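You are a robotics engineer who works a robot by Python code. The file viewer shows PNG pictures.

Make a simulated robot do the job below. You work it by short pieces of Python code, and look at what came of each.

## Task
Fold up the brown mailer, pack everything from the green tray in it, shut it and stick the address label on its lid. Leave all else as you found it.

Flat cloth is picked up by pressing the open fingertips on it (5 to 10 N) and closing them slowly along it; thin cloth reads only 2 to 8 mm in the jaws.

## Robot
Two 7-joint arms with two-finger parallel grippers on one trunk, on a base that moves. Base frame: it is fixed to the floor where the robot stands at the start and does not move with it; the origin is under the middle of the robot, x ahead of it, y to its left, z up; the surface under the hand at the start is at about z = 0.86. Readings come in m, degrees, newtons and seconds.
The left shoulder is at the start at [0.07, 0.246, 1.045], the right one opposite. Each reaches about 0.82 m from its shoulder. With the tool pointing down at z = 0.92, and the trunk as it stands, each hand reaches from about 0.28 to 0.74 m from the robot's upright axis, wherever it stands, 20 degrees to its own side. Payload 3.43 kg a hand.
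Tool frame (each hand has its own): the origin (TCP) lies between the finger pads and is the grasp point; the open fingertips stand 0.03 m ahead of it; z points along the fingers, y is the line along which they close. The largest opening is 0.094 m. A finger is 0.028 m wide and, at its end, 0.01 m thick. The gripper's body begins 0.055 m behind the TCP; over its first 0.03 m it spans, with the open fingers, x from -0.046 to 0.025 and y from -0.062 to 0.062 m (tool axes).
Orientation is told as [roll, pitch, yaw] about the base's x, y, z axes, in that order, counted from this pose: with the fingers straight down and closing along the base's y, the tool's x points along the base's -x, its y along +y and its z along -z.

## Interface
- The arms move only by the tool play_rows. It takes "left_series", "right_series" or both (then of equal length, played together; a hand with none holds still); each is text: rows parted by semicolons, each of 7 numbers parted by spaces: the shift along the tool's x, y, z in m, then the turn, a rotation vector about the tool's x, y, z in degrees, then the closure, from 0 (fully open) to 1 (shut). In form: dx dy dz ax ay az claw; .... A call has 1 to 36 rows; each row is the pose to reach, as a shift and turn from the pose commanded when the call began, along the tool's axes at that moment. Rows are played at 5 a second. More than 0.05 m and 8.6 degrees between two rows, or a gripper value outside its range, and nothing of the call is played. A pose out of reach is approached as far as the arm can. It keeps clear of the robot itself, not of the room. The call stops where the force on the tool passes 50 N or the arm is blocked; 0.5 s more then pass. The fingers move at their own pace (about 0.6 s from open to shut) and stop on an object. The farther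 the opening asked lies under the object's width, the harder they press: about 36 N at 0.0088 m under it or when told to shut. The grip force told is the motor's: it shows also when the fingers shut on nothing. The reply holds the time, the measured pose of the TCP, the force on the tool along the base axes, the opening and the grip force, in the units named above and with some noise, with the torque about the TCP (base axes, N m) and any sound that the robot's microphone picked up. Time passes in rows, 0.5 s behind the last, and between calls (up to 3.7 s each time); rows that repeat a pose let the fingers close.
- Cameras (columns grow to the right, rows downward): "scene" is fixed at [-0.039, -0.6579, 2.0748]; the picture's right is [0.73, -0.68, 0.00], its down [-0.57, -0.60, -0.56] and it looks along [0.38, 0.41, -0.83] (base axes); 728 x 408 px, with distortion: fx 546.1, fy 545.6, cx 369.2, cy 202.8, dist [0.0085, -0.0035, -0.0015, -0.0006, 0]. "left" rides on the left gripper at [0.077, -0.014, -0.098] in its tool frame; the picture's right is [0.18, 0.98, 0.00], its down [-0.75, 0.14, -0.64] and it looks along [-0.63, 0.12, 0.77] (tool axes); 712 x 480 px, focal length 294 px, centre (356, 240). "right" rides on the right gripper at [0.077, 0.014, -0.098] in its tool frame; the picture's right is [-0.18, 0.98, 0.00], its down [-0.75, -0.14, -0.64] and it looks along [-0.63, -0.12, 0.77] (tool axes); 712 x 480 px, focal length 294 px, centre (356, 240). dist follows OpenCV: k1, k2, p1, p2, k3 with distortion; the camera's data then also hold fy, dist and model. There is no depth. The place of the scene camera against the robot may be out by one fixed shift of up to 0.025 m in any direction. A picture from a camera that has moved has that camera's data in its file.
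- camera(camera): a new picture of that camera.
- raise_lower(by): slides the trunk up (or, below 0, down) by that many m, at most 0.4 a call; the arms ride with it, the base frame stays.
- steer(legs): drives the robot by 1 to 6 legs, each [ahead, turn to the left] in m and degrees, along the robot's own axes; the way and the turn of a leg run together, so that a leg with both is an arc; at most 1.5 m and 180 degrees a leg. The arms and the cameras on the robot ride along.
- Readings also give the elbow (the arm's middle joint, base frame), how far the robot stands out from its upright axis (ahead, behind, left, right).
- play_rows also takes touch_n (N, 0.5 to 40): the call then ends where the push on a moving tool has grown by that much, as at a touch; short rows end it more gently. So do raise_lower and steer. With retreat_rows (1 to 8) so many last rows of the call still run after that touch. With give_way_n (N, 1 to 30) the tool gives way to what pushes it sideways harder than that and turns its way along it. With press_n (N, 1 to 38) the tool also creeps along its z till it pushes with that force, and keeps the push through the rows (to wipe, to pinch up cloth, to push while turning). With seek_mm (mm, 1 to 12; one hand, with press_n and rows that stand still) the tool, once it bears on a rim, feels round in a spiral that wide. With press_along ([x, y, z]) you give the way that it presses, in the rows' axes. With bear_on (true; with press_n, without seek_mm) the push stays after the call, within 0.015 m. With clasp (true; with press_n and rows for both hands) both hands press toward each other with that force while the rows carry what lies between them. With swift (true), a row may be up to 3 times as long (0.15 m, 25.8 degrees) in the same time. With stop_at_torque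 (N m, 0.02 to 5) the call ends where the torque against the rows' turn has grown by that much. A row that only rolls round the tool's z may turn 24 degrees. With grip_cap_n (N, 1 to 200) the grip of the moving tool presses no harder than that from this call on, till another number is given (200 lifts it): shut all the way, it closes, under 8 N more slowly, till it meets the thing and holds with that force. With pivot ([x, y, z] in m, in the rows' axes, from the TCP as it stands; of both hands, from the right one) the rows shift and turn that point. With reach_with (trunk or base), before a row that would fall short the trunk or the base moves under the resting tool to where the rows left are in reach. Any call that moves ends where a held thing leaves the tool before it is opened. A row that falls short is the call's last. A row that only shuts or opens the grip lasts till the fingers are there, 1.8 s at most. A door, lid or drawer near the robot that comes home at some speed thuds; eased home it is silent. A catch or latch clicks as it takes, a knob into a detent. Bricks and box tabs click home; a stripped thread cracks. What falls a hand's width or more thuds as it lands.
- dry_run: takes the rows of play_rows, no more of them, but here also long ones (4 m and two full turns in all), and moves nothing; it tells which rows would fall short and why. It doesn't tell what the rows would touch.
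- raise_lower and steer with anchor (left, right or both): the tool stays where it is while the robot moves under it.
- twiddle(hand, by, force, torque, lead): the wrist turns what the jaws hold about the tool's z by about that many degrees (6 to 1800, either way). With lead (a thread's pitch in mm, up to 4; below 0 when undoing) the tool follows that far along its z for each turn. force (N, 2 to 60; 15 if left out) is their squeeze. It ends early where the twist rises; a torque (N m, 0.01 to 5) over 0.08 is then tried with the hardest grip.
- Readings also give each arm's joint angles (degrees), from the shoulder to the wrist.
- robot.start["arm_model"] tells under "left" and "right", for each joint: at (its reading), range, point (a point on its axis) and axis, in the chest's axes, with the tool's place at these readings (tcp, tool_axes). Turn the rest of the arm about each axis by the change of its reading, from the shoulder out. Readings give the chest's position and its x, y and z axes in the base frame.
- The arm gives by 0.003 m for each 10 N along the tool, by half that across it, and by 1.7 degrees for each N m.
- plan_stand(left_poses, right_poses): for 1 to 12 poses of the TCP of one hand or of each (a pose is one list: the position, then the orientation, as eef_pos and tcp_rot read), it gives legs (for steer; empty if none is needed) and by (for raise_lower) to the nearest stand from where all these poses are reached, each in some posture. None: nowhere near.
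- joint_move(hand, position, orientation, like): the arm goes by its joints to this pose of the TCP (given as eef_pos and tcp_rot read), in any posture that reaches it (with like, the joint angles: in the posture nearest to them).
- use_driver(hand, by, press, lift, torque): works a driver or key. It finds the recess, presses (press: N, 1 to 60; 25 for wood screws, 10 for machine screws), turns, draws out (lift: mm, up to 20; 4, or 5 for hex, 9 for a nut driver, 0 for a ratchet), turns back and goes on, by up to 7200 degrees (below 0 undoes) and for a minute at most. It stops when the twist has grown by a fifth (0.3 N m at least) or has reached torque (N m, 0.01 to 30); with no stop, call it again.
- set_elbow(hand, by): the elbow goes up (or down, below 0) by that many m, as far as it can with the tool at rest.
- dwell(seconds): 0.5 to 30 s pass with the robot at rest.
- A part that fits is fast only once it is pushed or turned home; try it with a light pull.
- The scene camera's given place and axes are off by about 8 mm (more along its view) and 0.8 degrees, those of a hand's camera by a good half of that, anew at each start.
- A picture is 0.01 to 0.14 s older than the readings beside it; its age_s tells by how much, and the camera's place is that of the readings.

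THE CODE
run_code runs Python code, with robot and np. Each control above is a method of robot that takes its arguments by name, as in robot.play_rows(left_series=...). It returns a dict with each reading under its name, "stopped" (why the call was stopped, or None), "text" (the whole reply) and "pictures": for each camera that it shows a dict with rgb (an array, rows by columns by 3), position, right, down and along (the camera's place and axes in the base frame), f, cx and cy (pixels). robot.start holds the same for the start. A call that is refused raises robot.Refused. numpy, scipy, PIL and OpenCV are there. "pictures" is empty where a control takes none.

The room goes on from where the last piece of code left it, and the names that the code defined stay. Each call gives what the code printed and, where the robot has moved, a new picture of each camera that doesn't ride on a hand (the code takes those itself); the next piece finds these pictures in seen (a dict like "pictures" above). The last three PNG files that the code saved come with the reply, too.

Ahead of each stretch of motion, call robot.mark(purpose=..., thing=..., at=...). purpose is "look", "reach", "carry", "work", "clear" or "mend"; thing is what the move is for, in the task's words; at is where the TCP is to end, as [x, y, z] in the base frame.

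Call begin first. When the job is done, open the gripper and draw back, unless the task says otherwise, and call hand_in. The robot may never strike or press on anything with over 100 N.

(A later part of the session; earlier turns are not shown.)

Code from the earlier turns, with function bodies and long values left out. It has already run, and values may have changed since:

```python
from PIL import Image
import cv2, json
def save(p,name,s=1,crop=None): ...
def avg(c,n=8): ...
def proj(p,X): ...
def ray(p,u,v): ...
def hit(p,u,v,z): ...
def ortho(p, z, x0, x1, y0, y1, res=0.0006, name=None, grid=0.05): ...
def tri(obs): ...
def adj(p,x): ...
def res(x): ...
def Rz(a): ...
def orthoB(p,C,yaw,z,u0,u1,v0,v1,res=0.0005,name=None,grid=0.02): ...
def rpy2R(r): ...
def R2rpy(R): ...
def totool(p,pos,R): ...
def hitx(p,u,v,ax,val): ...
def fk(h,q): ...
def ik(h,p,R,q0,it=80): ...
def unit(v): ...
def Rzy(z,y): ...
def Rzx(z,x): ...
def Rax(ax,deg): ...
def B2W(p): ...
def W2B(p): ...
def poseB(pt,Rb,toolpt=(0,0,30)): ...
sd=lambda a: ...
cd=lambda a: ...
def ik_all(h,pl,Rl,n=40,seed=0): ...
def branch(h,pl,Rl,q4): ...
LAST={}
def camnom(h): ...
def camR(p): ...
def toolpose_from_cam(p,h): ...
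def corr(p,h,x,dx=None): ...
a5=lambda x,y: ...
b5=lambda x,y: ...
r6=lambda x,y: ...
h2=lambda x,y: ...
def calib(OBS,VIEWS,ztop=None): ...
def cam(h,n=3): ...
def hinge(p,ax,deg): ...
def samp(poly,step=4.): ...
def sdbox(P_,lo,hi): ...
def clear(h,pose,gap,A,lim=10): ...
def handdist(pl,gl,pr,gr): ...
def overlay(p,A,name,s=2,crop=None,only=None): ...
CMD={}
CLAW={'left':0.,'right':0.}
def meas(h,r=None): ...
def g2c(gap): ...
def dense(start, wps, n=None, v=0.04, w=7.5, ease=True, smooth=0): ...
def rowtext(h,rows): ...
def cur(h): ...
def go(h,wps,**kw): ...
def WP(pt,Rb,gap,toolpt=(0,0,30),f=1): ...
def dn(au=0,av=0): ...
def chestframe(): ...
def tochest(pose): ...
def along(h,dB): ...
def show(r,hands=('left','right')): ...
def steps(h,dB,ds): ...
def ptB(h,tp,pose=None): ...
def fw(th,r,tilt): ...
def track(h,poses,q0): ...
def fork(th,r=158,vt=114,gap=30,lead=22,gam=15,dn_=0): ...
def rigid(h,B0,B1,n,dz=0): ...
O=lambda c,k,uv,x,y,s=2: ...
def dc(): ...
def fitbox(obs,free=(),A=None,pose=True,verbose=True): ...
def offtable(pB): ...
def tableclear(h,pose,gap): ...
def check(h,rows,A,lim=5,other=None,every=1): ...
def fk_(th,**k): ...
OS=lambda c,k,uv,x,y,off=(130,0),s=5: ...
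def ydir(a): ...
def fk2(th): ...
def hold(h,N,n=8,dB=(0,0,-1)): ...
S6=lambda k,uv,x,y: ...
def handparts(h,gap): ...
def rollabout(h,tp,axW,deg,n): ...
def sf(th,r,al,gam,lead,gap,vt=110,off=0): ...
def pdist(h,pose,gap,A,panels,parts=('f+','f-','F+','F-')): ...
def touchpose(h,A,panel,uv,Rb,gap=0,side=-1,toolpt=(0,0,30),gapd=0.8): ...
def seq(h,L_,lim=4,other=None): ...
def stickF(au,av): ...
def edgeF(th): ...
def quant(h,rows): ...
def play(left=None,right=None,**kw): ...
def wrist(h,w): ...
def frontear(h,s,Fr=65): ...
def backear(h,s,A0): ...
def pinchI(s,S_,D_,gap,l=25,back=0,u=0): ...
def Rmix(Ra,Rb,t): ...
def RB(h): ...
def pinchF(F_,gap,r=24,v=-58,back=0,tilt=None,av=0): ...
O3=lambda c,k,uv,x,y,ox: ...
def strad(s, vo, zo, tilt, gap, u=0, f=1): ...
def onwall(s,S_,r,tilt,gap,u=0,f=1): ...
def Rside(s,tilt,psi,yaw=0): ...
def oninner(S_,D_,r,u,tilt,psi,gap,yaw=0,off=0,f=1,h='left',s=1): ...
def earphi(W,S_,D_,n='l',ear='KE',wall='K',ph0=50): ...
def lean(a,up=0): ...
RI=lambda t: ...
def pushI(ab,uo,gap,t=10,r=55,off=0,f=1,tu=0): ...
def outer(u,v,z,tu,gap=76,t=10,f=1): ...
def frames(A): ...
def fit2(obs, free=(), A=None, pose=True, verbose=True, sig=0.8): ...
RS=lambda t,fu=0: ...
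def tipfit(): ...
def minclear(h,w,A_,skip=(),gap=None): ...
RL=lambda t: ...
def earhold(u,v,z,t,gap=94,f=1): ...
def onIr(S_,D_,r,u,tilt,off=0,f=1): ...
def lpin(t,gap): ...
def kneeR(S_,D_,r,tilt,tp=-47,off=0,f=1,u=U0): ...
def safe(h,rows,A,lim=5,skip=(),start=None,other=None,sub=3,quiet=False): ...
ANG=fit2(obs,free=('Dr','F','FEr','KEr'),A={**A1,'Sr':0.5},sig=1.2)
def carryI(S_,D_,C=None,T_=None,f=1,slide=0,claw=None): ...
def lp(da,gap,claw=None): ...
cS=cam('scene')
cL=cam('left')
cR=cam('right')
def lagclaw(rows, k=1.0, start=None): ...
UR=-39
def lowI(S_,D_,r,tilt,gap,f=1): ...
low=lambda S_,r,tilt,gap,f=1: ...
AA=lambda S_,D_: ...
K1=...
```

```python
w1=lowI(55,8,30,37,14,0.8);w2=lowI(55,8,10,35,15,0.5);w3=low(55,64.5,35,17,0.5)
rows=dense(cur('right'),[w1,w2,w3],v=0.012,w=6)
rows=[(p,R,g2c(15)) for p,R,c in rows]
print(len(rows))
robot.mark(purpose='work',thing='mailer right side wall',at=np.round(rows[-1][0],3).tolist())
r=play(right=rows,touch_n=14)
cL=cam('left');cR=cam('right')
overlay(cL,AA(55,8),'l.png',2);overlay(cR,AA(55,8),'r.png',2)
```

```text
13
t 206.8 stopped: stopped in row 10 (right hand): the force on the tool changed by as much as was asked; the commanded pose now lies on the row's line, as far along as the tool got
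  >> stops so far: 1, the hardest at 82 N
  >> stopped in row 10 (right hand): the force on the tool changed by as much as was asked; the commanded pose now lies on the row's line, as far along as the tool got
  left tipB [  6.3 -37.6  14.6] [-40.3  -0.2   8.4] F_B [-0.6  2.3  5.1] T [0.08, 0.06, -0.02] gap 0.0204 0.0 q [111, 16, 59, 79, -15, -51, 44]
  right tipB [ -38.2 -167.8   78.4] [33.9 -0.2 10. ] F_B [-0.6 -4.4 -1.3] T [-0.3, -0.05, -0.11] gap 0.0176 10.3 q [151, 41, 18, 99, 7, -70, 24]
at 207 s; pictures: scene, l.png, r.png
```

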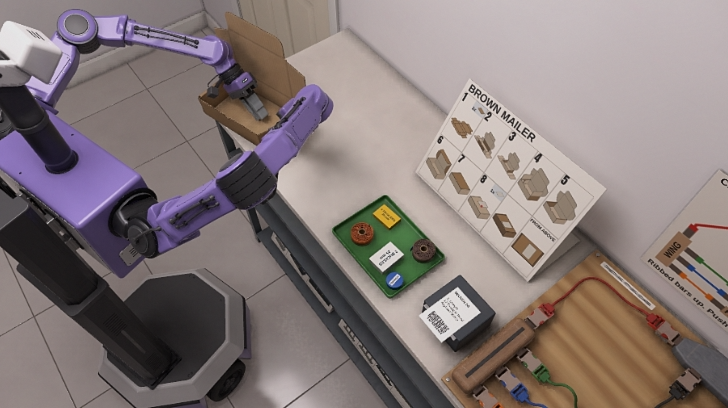

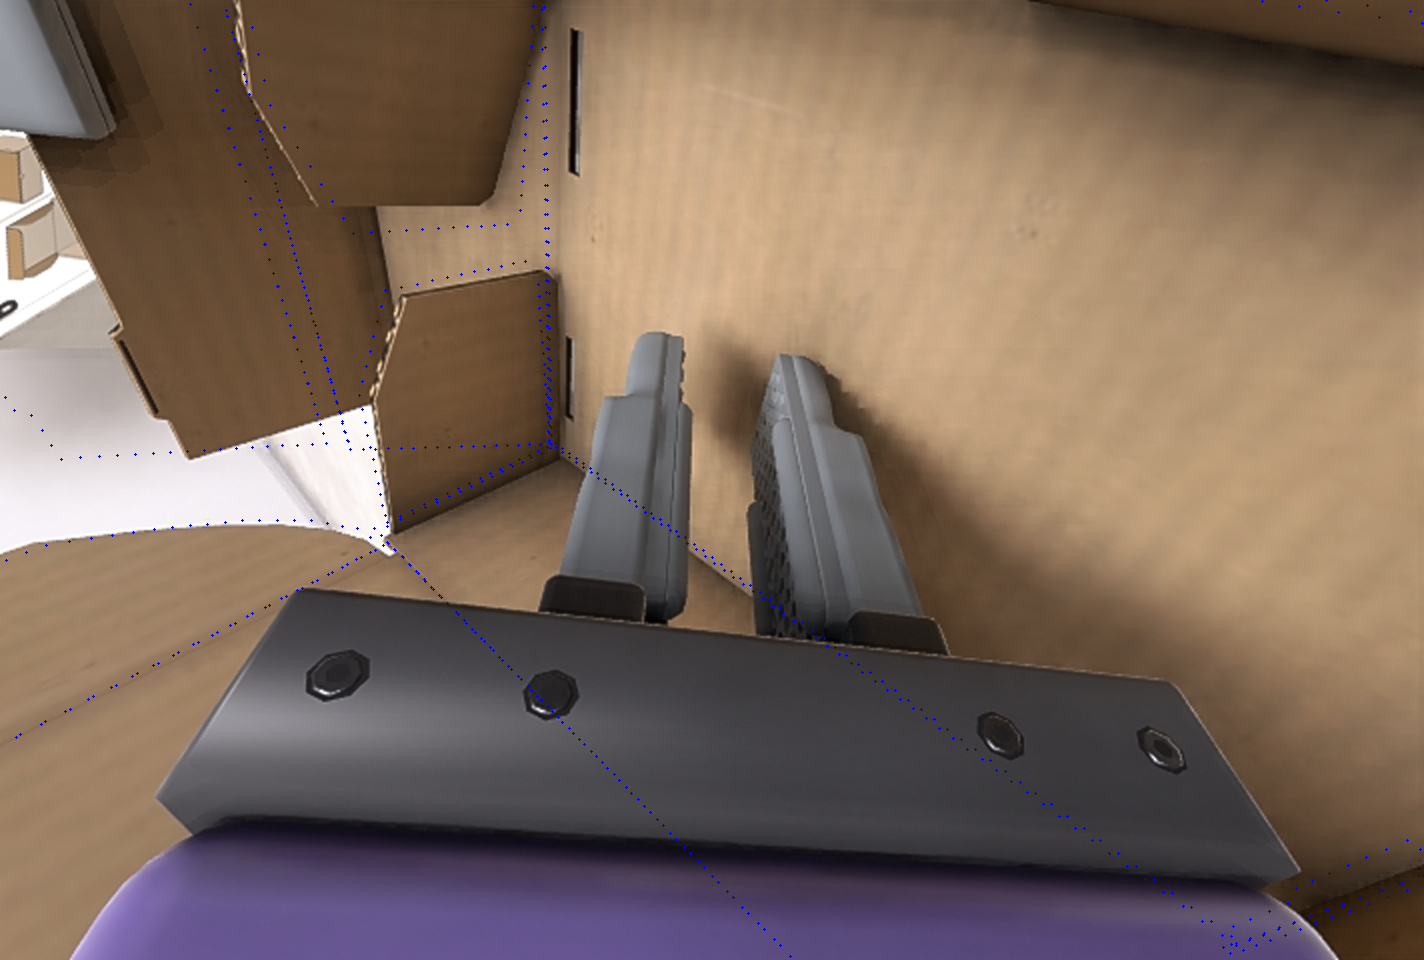

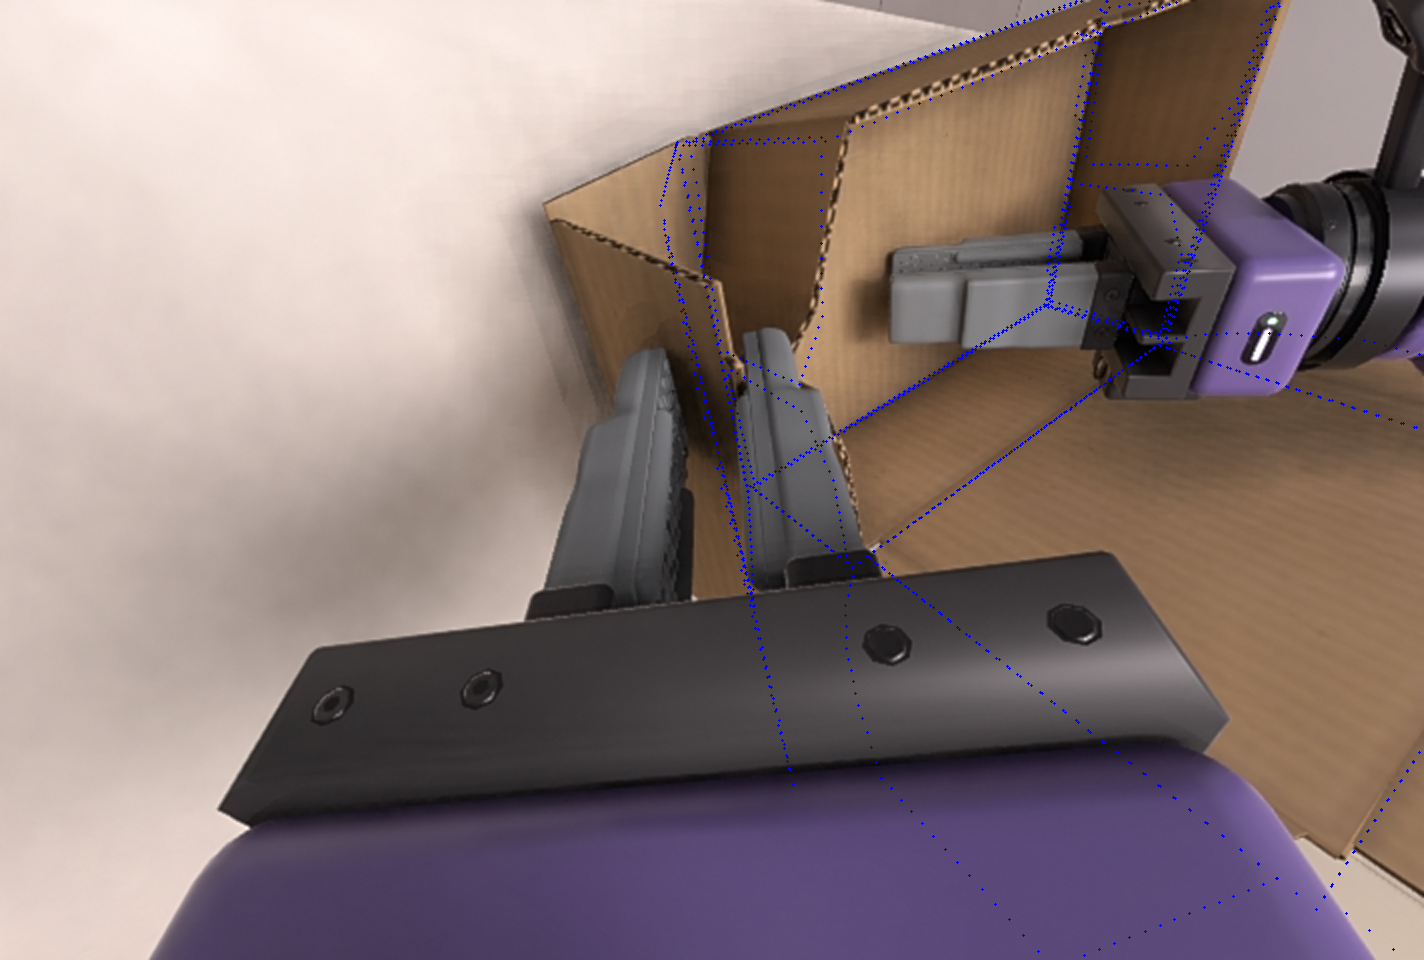

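```python
save(cL,'l.png',2) if False else None
Image.fromarray(cv2.resize(cR['rgb'],None,fx=2,fy=2,interpolation=cv2.INTER_CUBIC)).save('r0.png')
obs=[O(cR,'Sr',(-77.5,-187.8),544,205),O(cR,'Ir',(-70.6,-261.4),716,284),O(cR,'F',(-145.3,-116),849,123),O(cR,'K',(146.5,-116),868,549),
     O(cL,'Ir',(70.6,-261.4),190,458),O(cL,'B',(-57,-109.5),580,31),O(cL,'B',(-25,-109.5),579,175),O(cL,'B',(25,-109.5),573,338),O(cL,'B',(57,-109.5),573,418),O(cL,'K',(146.5,-116),386,532),O(cL,'KEr',(127,-188),404,297),O(cL,'FEr',(-127,-188),316,205)]
A=fit2(obs,free=('Sr','Dr','F','K','FEr','KEr'),A=AA(33,60))
overlay(cL,A,'l.png',2);overlay(cR,A,'r.png',2)
```

```text
d [ 0.7  6.  -0.5] box {'C': array([0.4775, 0.3764, 0.8612]), 'yaw': 9.746988075608993} {'Sr': 20.9, 'Dr': 75.8, 'F': 85.2, 'K': 91.2, 'FEr': 69.6, 'KEr': 86.8} res [0.3 0.3 0.4 2.8 0.4 0.6 0.9 1.2 1.4 2.7 0.5 1.7]
at 207 s; pictures: r0.png, l.png, r.png
```

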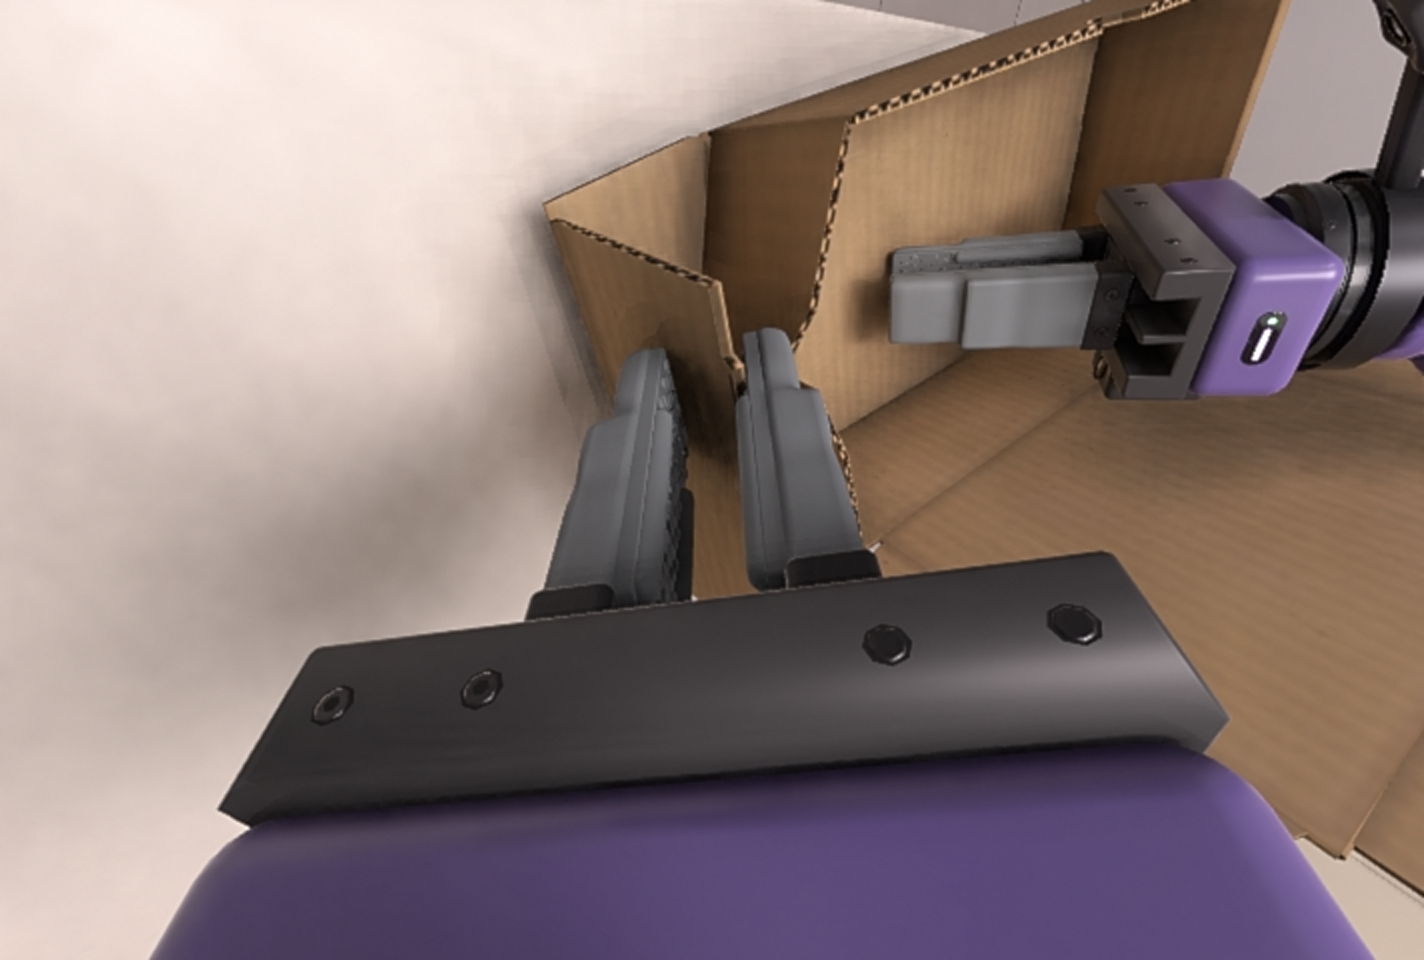

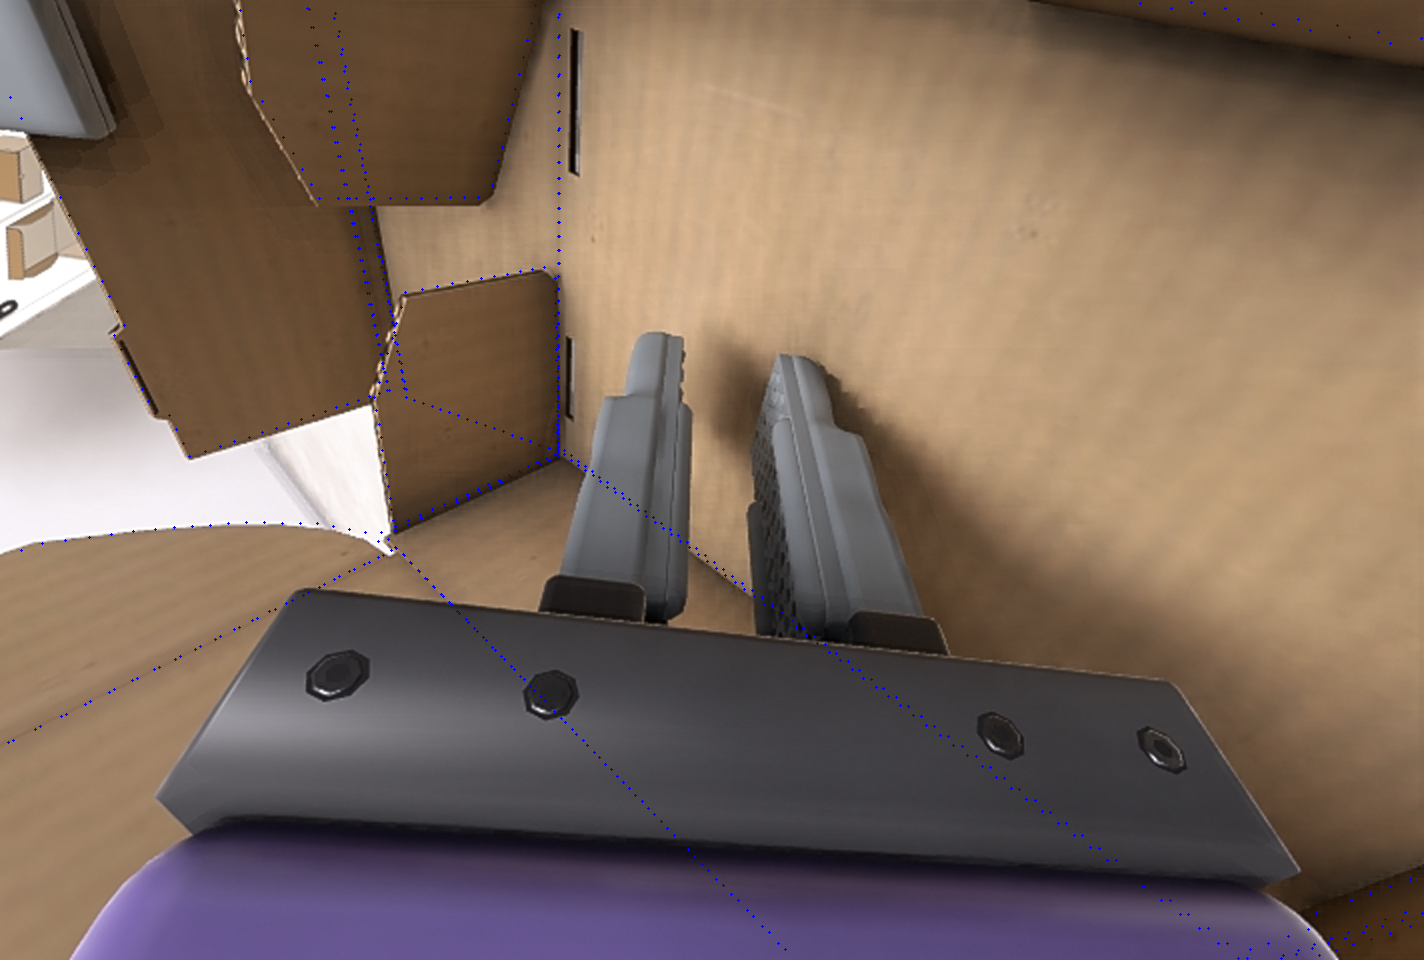

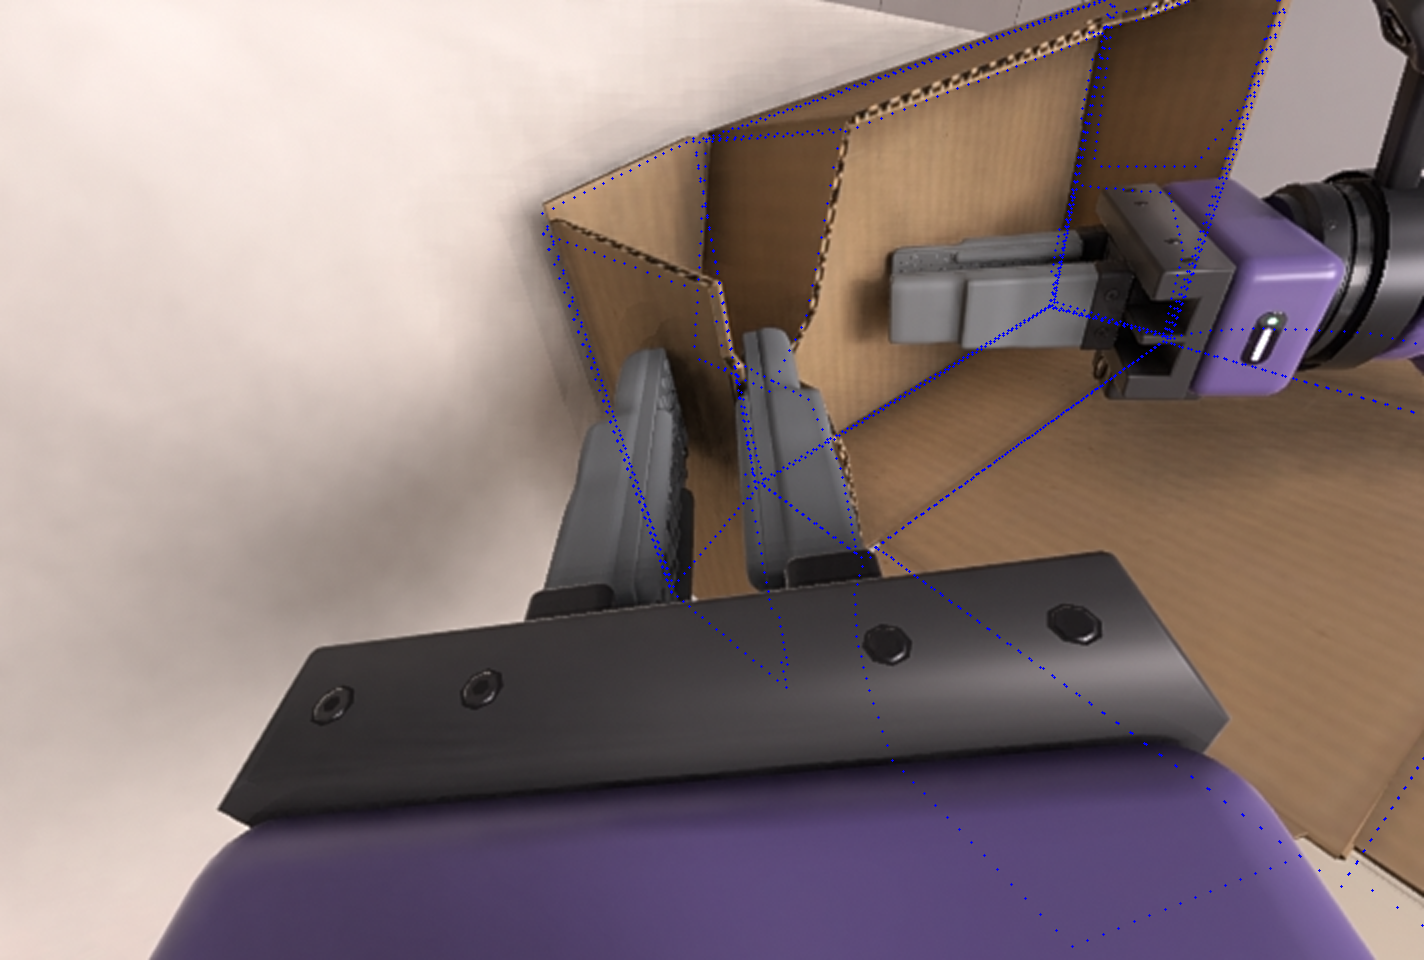

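```python
ANG.update({k:A[k] for k in ('Sr','Dr','F','K','FEr','KEr')})
m=meas('left');CMD['left']=(m[0]-np.array([0,0,0.0018]),m[1])
sR=lambda w,z,t,g,f=1: strad(-1,w,z,t,g,UR,f)
print(ptB('right',(0,-8.8,30)))
p,R,c=cur('right')
wa=(p,R,g2c(45),0.7);wb=sR(205,50,42,94,1);wc=sR(207,33,64,94,1)
rows=dense(cur('right'),[wa,wb,wc],v=0.03,w=6.5)
for a in (AA(25,42),AA(20,35),AA(28,50)): safe('right',rows[3:],a,6,start=rows[2])
lrows=steps('left',(0,0,-1),[1.2,1.2,1.1])
robot.mark(purpose='mend',thing='mailer right side wall',at=np.round(rows[-1][0],3).tolist())
r=play(left=lrows,right=rows)
cL=cam('left');cR=cam('right')
overlay(cL,AA(25,42),'l.png',2);overlay(cR,AA(25,42),'r.png',2)
```

```text
[ -38.5002 -180.19     72.7685]
6 rows [((-4.2, np.float64(1.0), 56), ('f-', 'Ir')), ((1.5, np.float64(1.0), 56), ('F-', 'Ir'))]
6 rows [((-8.0, np.float64(0.7), 73), ('F-', 'Ir')), ((-4.8, np.float64(1.7), 73), ('f-', 'Ir'))]
6 rows [((3.1, np.float64(1.0), 56), ('f-', 'Ir'))]
t 209.5 stopped: None
  >> stops so far: 1, the hardest at 82 N
  left tipB [  5.3 -42.8  14.5] [-40.3  -0.4   8.4] F_B [0.3 3.6 9.8] T [0.07, 0.0, -0.03] gap 0.0199 0.1 q [111, 16, 59, 79, -15, -51, 44]
  right tipB [ -39.9 -184.1   77.7] [65.  0. 10.] F_B [0.4 0.1 0.5] T [0.04, 0.02, -0.02] gap 0.0941 0.0 q [136, 60, 26, 94, 24, -77, 9]
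  err left [-0.2 -0.4  4.7] [ 0.04 -0.18  0.07]
  err right [-0.9  1.9  1.5] [0.94 0.24 0.31]
at 210 s; pictures: scene, l.png, r.png
```

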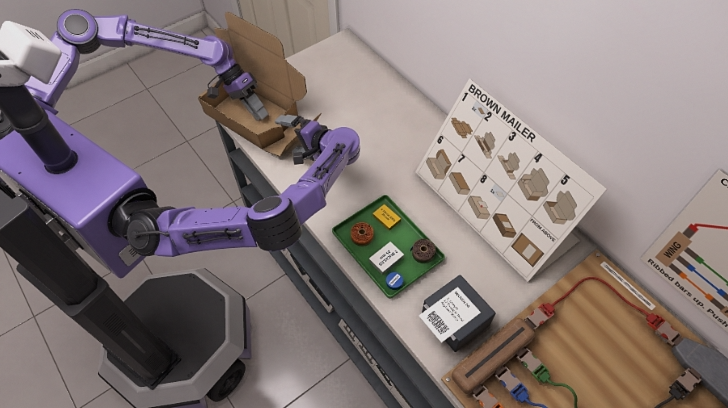

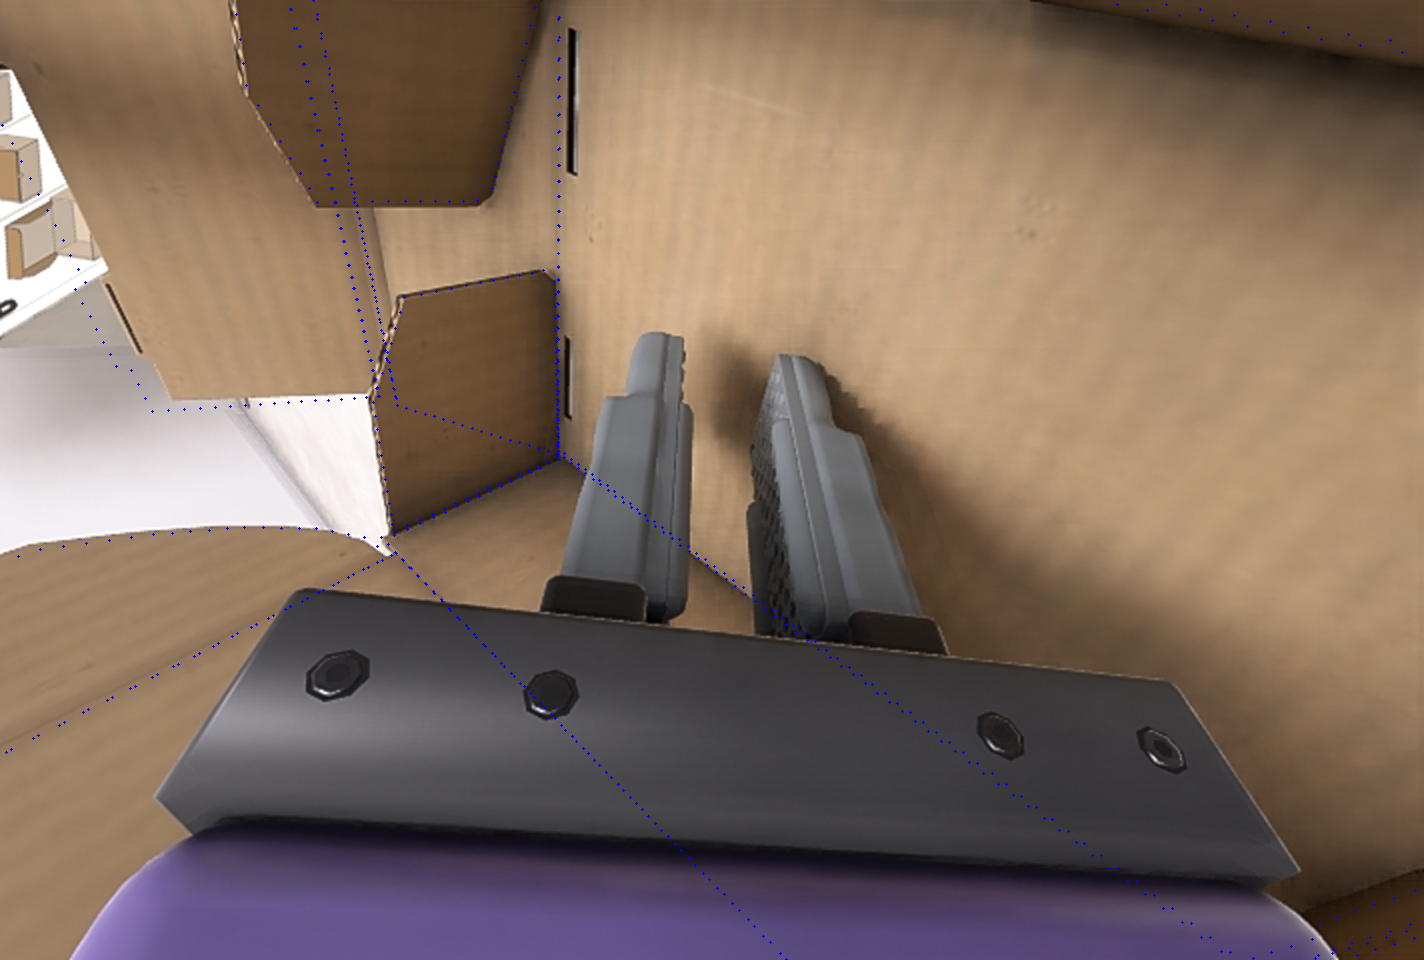

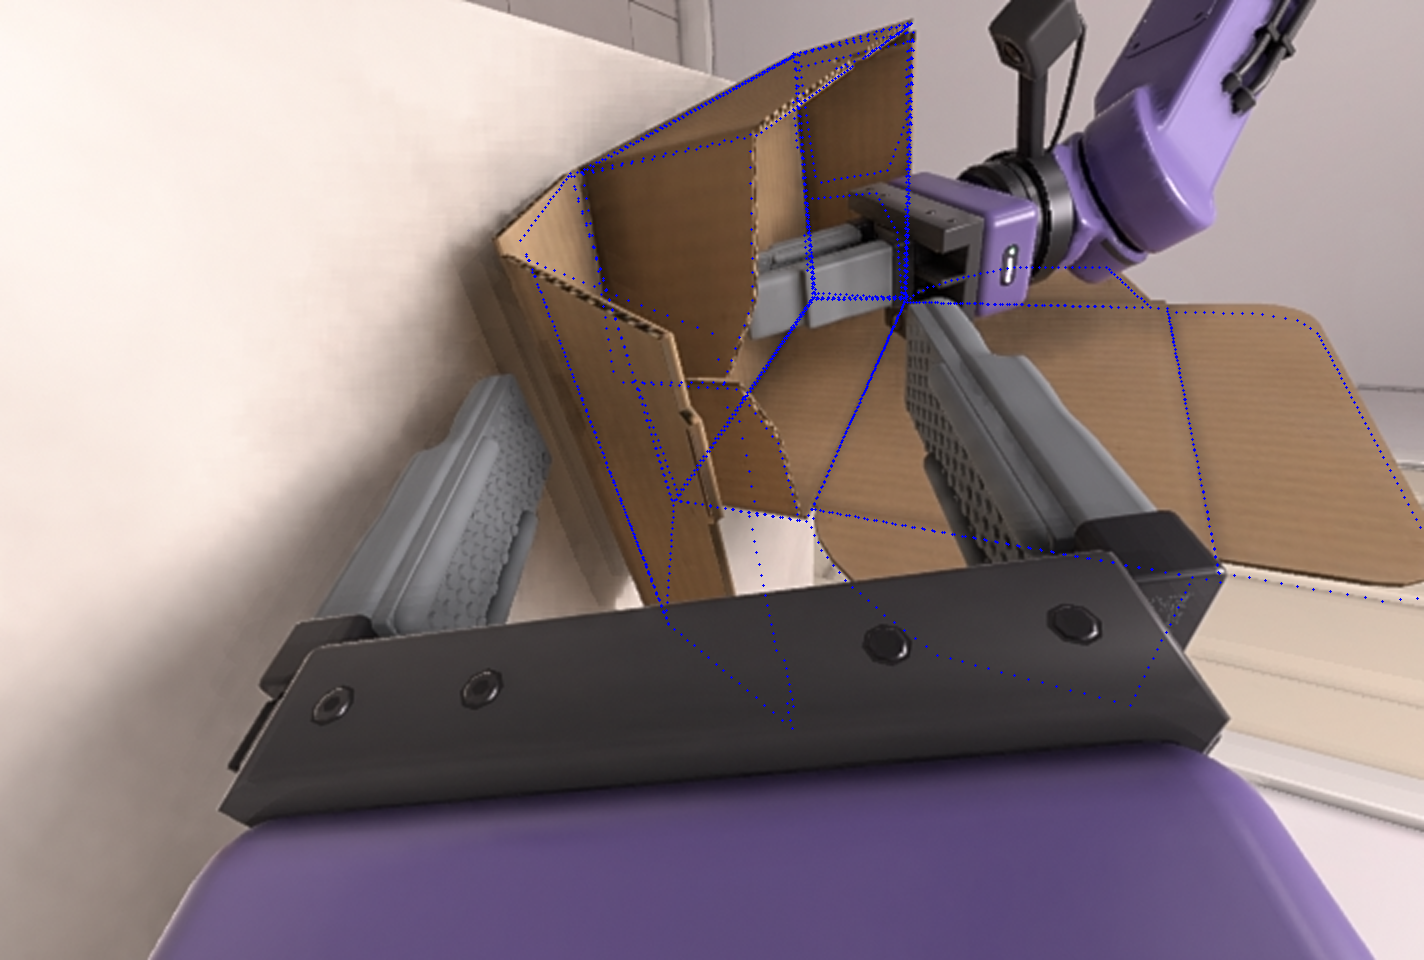

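```python
obs=[O(cR,'Sr',(-77.5,-187.8),496,238),O(cR,'Ir',(-70.6,-261.4),668,334),O(cR,'F',(-145.3,-116),755,127),O(cR,'K',(146.5,-116),804,518),O(cR,'F',(-145.3,116),912,21),O(cR,'B',(-76.7,118.8),793,53),O(cR,'B',(-76.7,-118.8),568,172),
     O(cR,'FEr',(-127,-188),729,376),O(cR,'KEr',(127,-188),741,384),
     O(cL,'Ir',(70.6,-261.4),172,399),O(cL,'B',(-57,-109.5),577,31),O(cL,'B',(-25,-109.5),577,175),O(cL,'B',(25,-109.5),571,338),O(cL,'B',(57,-109.5),571,418),O(cL,'K',(146.5,-116),385,534),O(cL,'KEr',(127,-188),402,297),O(cL,'FEr',(-127,-188),315,206)]
A=fit2(obs,free=('Sr','Dr','F','K','FEr','KEr'),A=AA(20,45))
ANG.update({k:A[k] for k in ('Sr','Dr','F','K','FEr','KEr')})
overlay(cR,A,'r.png',2)
print(ptB('right',(0,-47,30)))
S0,D0=ANG['Sr'],ANG['Dr']
K1=[(sR(198,15,76,94),ANG),(sR(176,11.5,80,94),ANG)]+[(low(s,60,t,94),AA(s,D0)) for s,t in ((S0,80),(30,80),(45,80),(60,80),(75,80),(89,80))]
seq('right',K1,8)
print(track('right',[k[0] for k in K1],LAST['right_joint angles']))
```

```text
d [ 0.5 -1.3 -0.1] box {'C': array([0.4779, 0.3751, 0.8612]), 'yaw': 9.61141355186901} {'Sr': 20.0, 'Dr': 45.8, 'F': 84.4, 'K': 91.1, 'FEr': 71.3, 'KEr': 87.4} res [0.3 0.2 0.1 1.2 0.8 1.1 0.9 0.9 2.2 0.6 1.1 0.9 1.2 1.2 3.  0.7 0.3]
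[ -39.0685 -204.8404   33.4827]
0 [ -39 -187   61] [] (6.8, 'f-') 
1 [ -39 -168   58] [] (3.2, 'f-') 
2 [ -39 -167   65] [(1.0, 'f-', 'Sr'), (2.4, 'f-', 'Mr'), (5.9, 'f-', 'Ir')]  
3 [ -39 -163   75] [(1.1, 'f-', 'Sr'), (3.8, 'f-', 'Mr')]  
4 [ -39 -154   87] [(1.2, 'f-', 'Sr'), (5.8, 'f-', 'Mr')]  
5 [ -39 -141   97] [(1.3, 'f-', 'Sr'), (7.4, 'f-', 'Mr')]  
6 [ -39 -127  103] [(0.2, 'f-', 'FEr'), (1.3, 'f-', 'Sr')]  
7 [ -39 -112  105] [(-3.8, 'f-', 'FEr'), (1.3, 'f-', 'Sr')]  
[([125, 63, 32, 91, 34, -81, 1], np.float64(0.2)), ([121, 62, 34, 92, 38, -80, -3], np.float64(0.0)), ([122, 62, 34, 92, 38, -80, -2], np.float64(0.1)), ([124, 62, 34, 93, 37, -79, -1], np.float64(0.1)), ([125, 62, 34, 94, 37, -78, 0], np.float64(0.0)), ([126, 61, 35, 96, 37, -76, 0], np.float64(0.0)), ([127, 60, 35, 97, 37, -73, 0], np.float64(0.0)), ([127, 59, 36, 98, 37, -71, -1], np.float64(0.0))]
at 210 s; pictures: r.png
```

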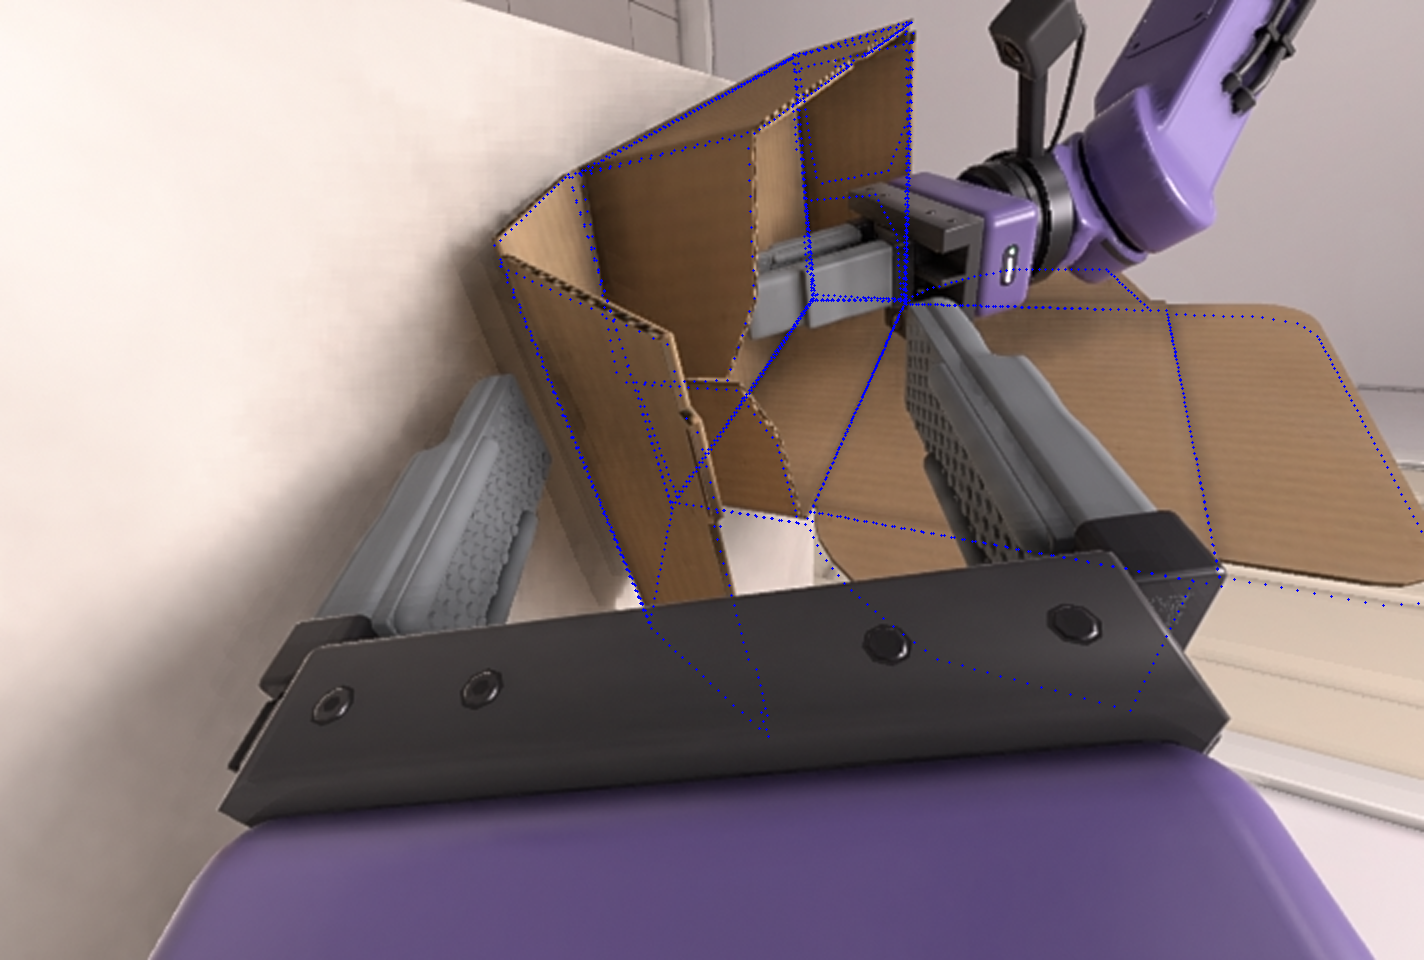

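```python
wp=[sR(198,17,74,94),sR(178,13.5,78,94)]+[low(s,r_,t,94) for s,r_,t in ((20,60,79),(30,60,79),(40,60,79),(50,60,79),(60,59.5,78),(70,59,77),(80,58.5,76),(88,58,75))]
rows=dense(cur('right'),wp,v=0.006,w=4)
print(len(rows))
safe('right',rows[:9],ANG,4)
robot.mark(purpose='work',thing='mailer right side wall',at=np.round(rows[-1][0],3).tolist())
r=play(right=rows,touch_n=11)
print(ptB('right',(0,-47,30)))
cL=cam('left');cR=cam('right')
A=AA(88,46);A['FEr']=90;A['KEr']=90
overlay(cL,A,'l.png',2);overlay(cR,A,'r.png',2)
```

```text
22
9 rows [((-3.5, np.float64(9.0), 94), ('f-', 'Sr')), ((-2.9, np.float64(9.0), 94), ('f-', 'Mr')), ((0.6, np.float64(9.0), 94), ('f-', 'Ir'))]
t 212.7 stopped: stopped in row 12 (right hand): the force on the tool changed by as much as was asked; the commanded pose now lies on the row's line, as far along as the tool got
  >> stops so far: 1, the hardest at 82 N
  >> stopped in row 12 (right hand): the force on the tool changed by as much as was asked; the commanded pose now lies on the row's line, as far along as the tool got
  left tipB [  5.  -40.3  17.5] [-40.3  -0.2   8.5] F_B [0.1 0.5 4.7] T [0.03, -0.02, -0.08] gap 0.02 0.1 q [112, 17, 59, 79, -14, -51, 44]
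  right tipB [ -37.6 -164.    71.4] [79.2  0.1  9.7] F_B [ 0.2 -0.7 -1.8] T [-0.02, -0.03, 0.02] gap 0.0941 0.1 q [124, 62, 33, 93, 37, -79, -1]
[ -38.2961 -172.8797   25.2784]
at 213 s; pictures: scene, l.png, r.png
```

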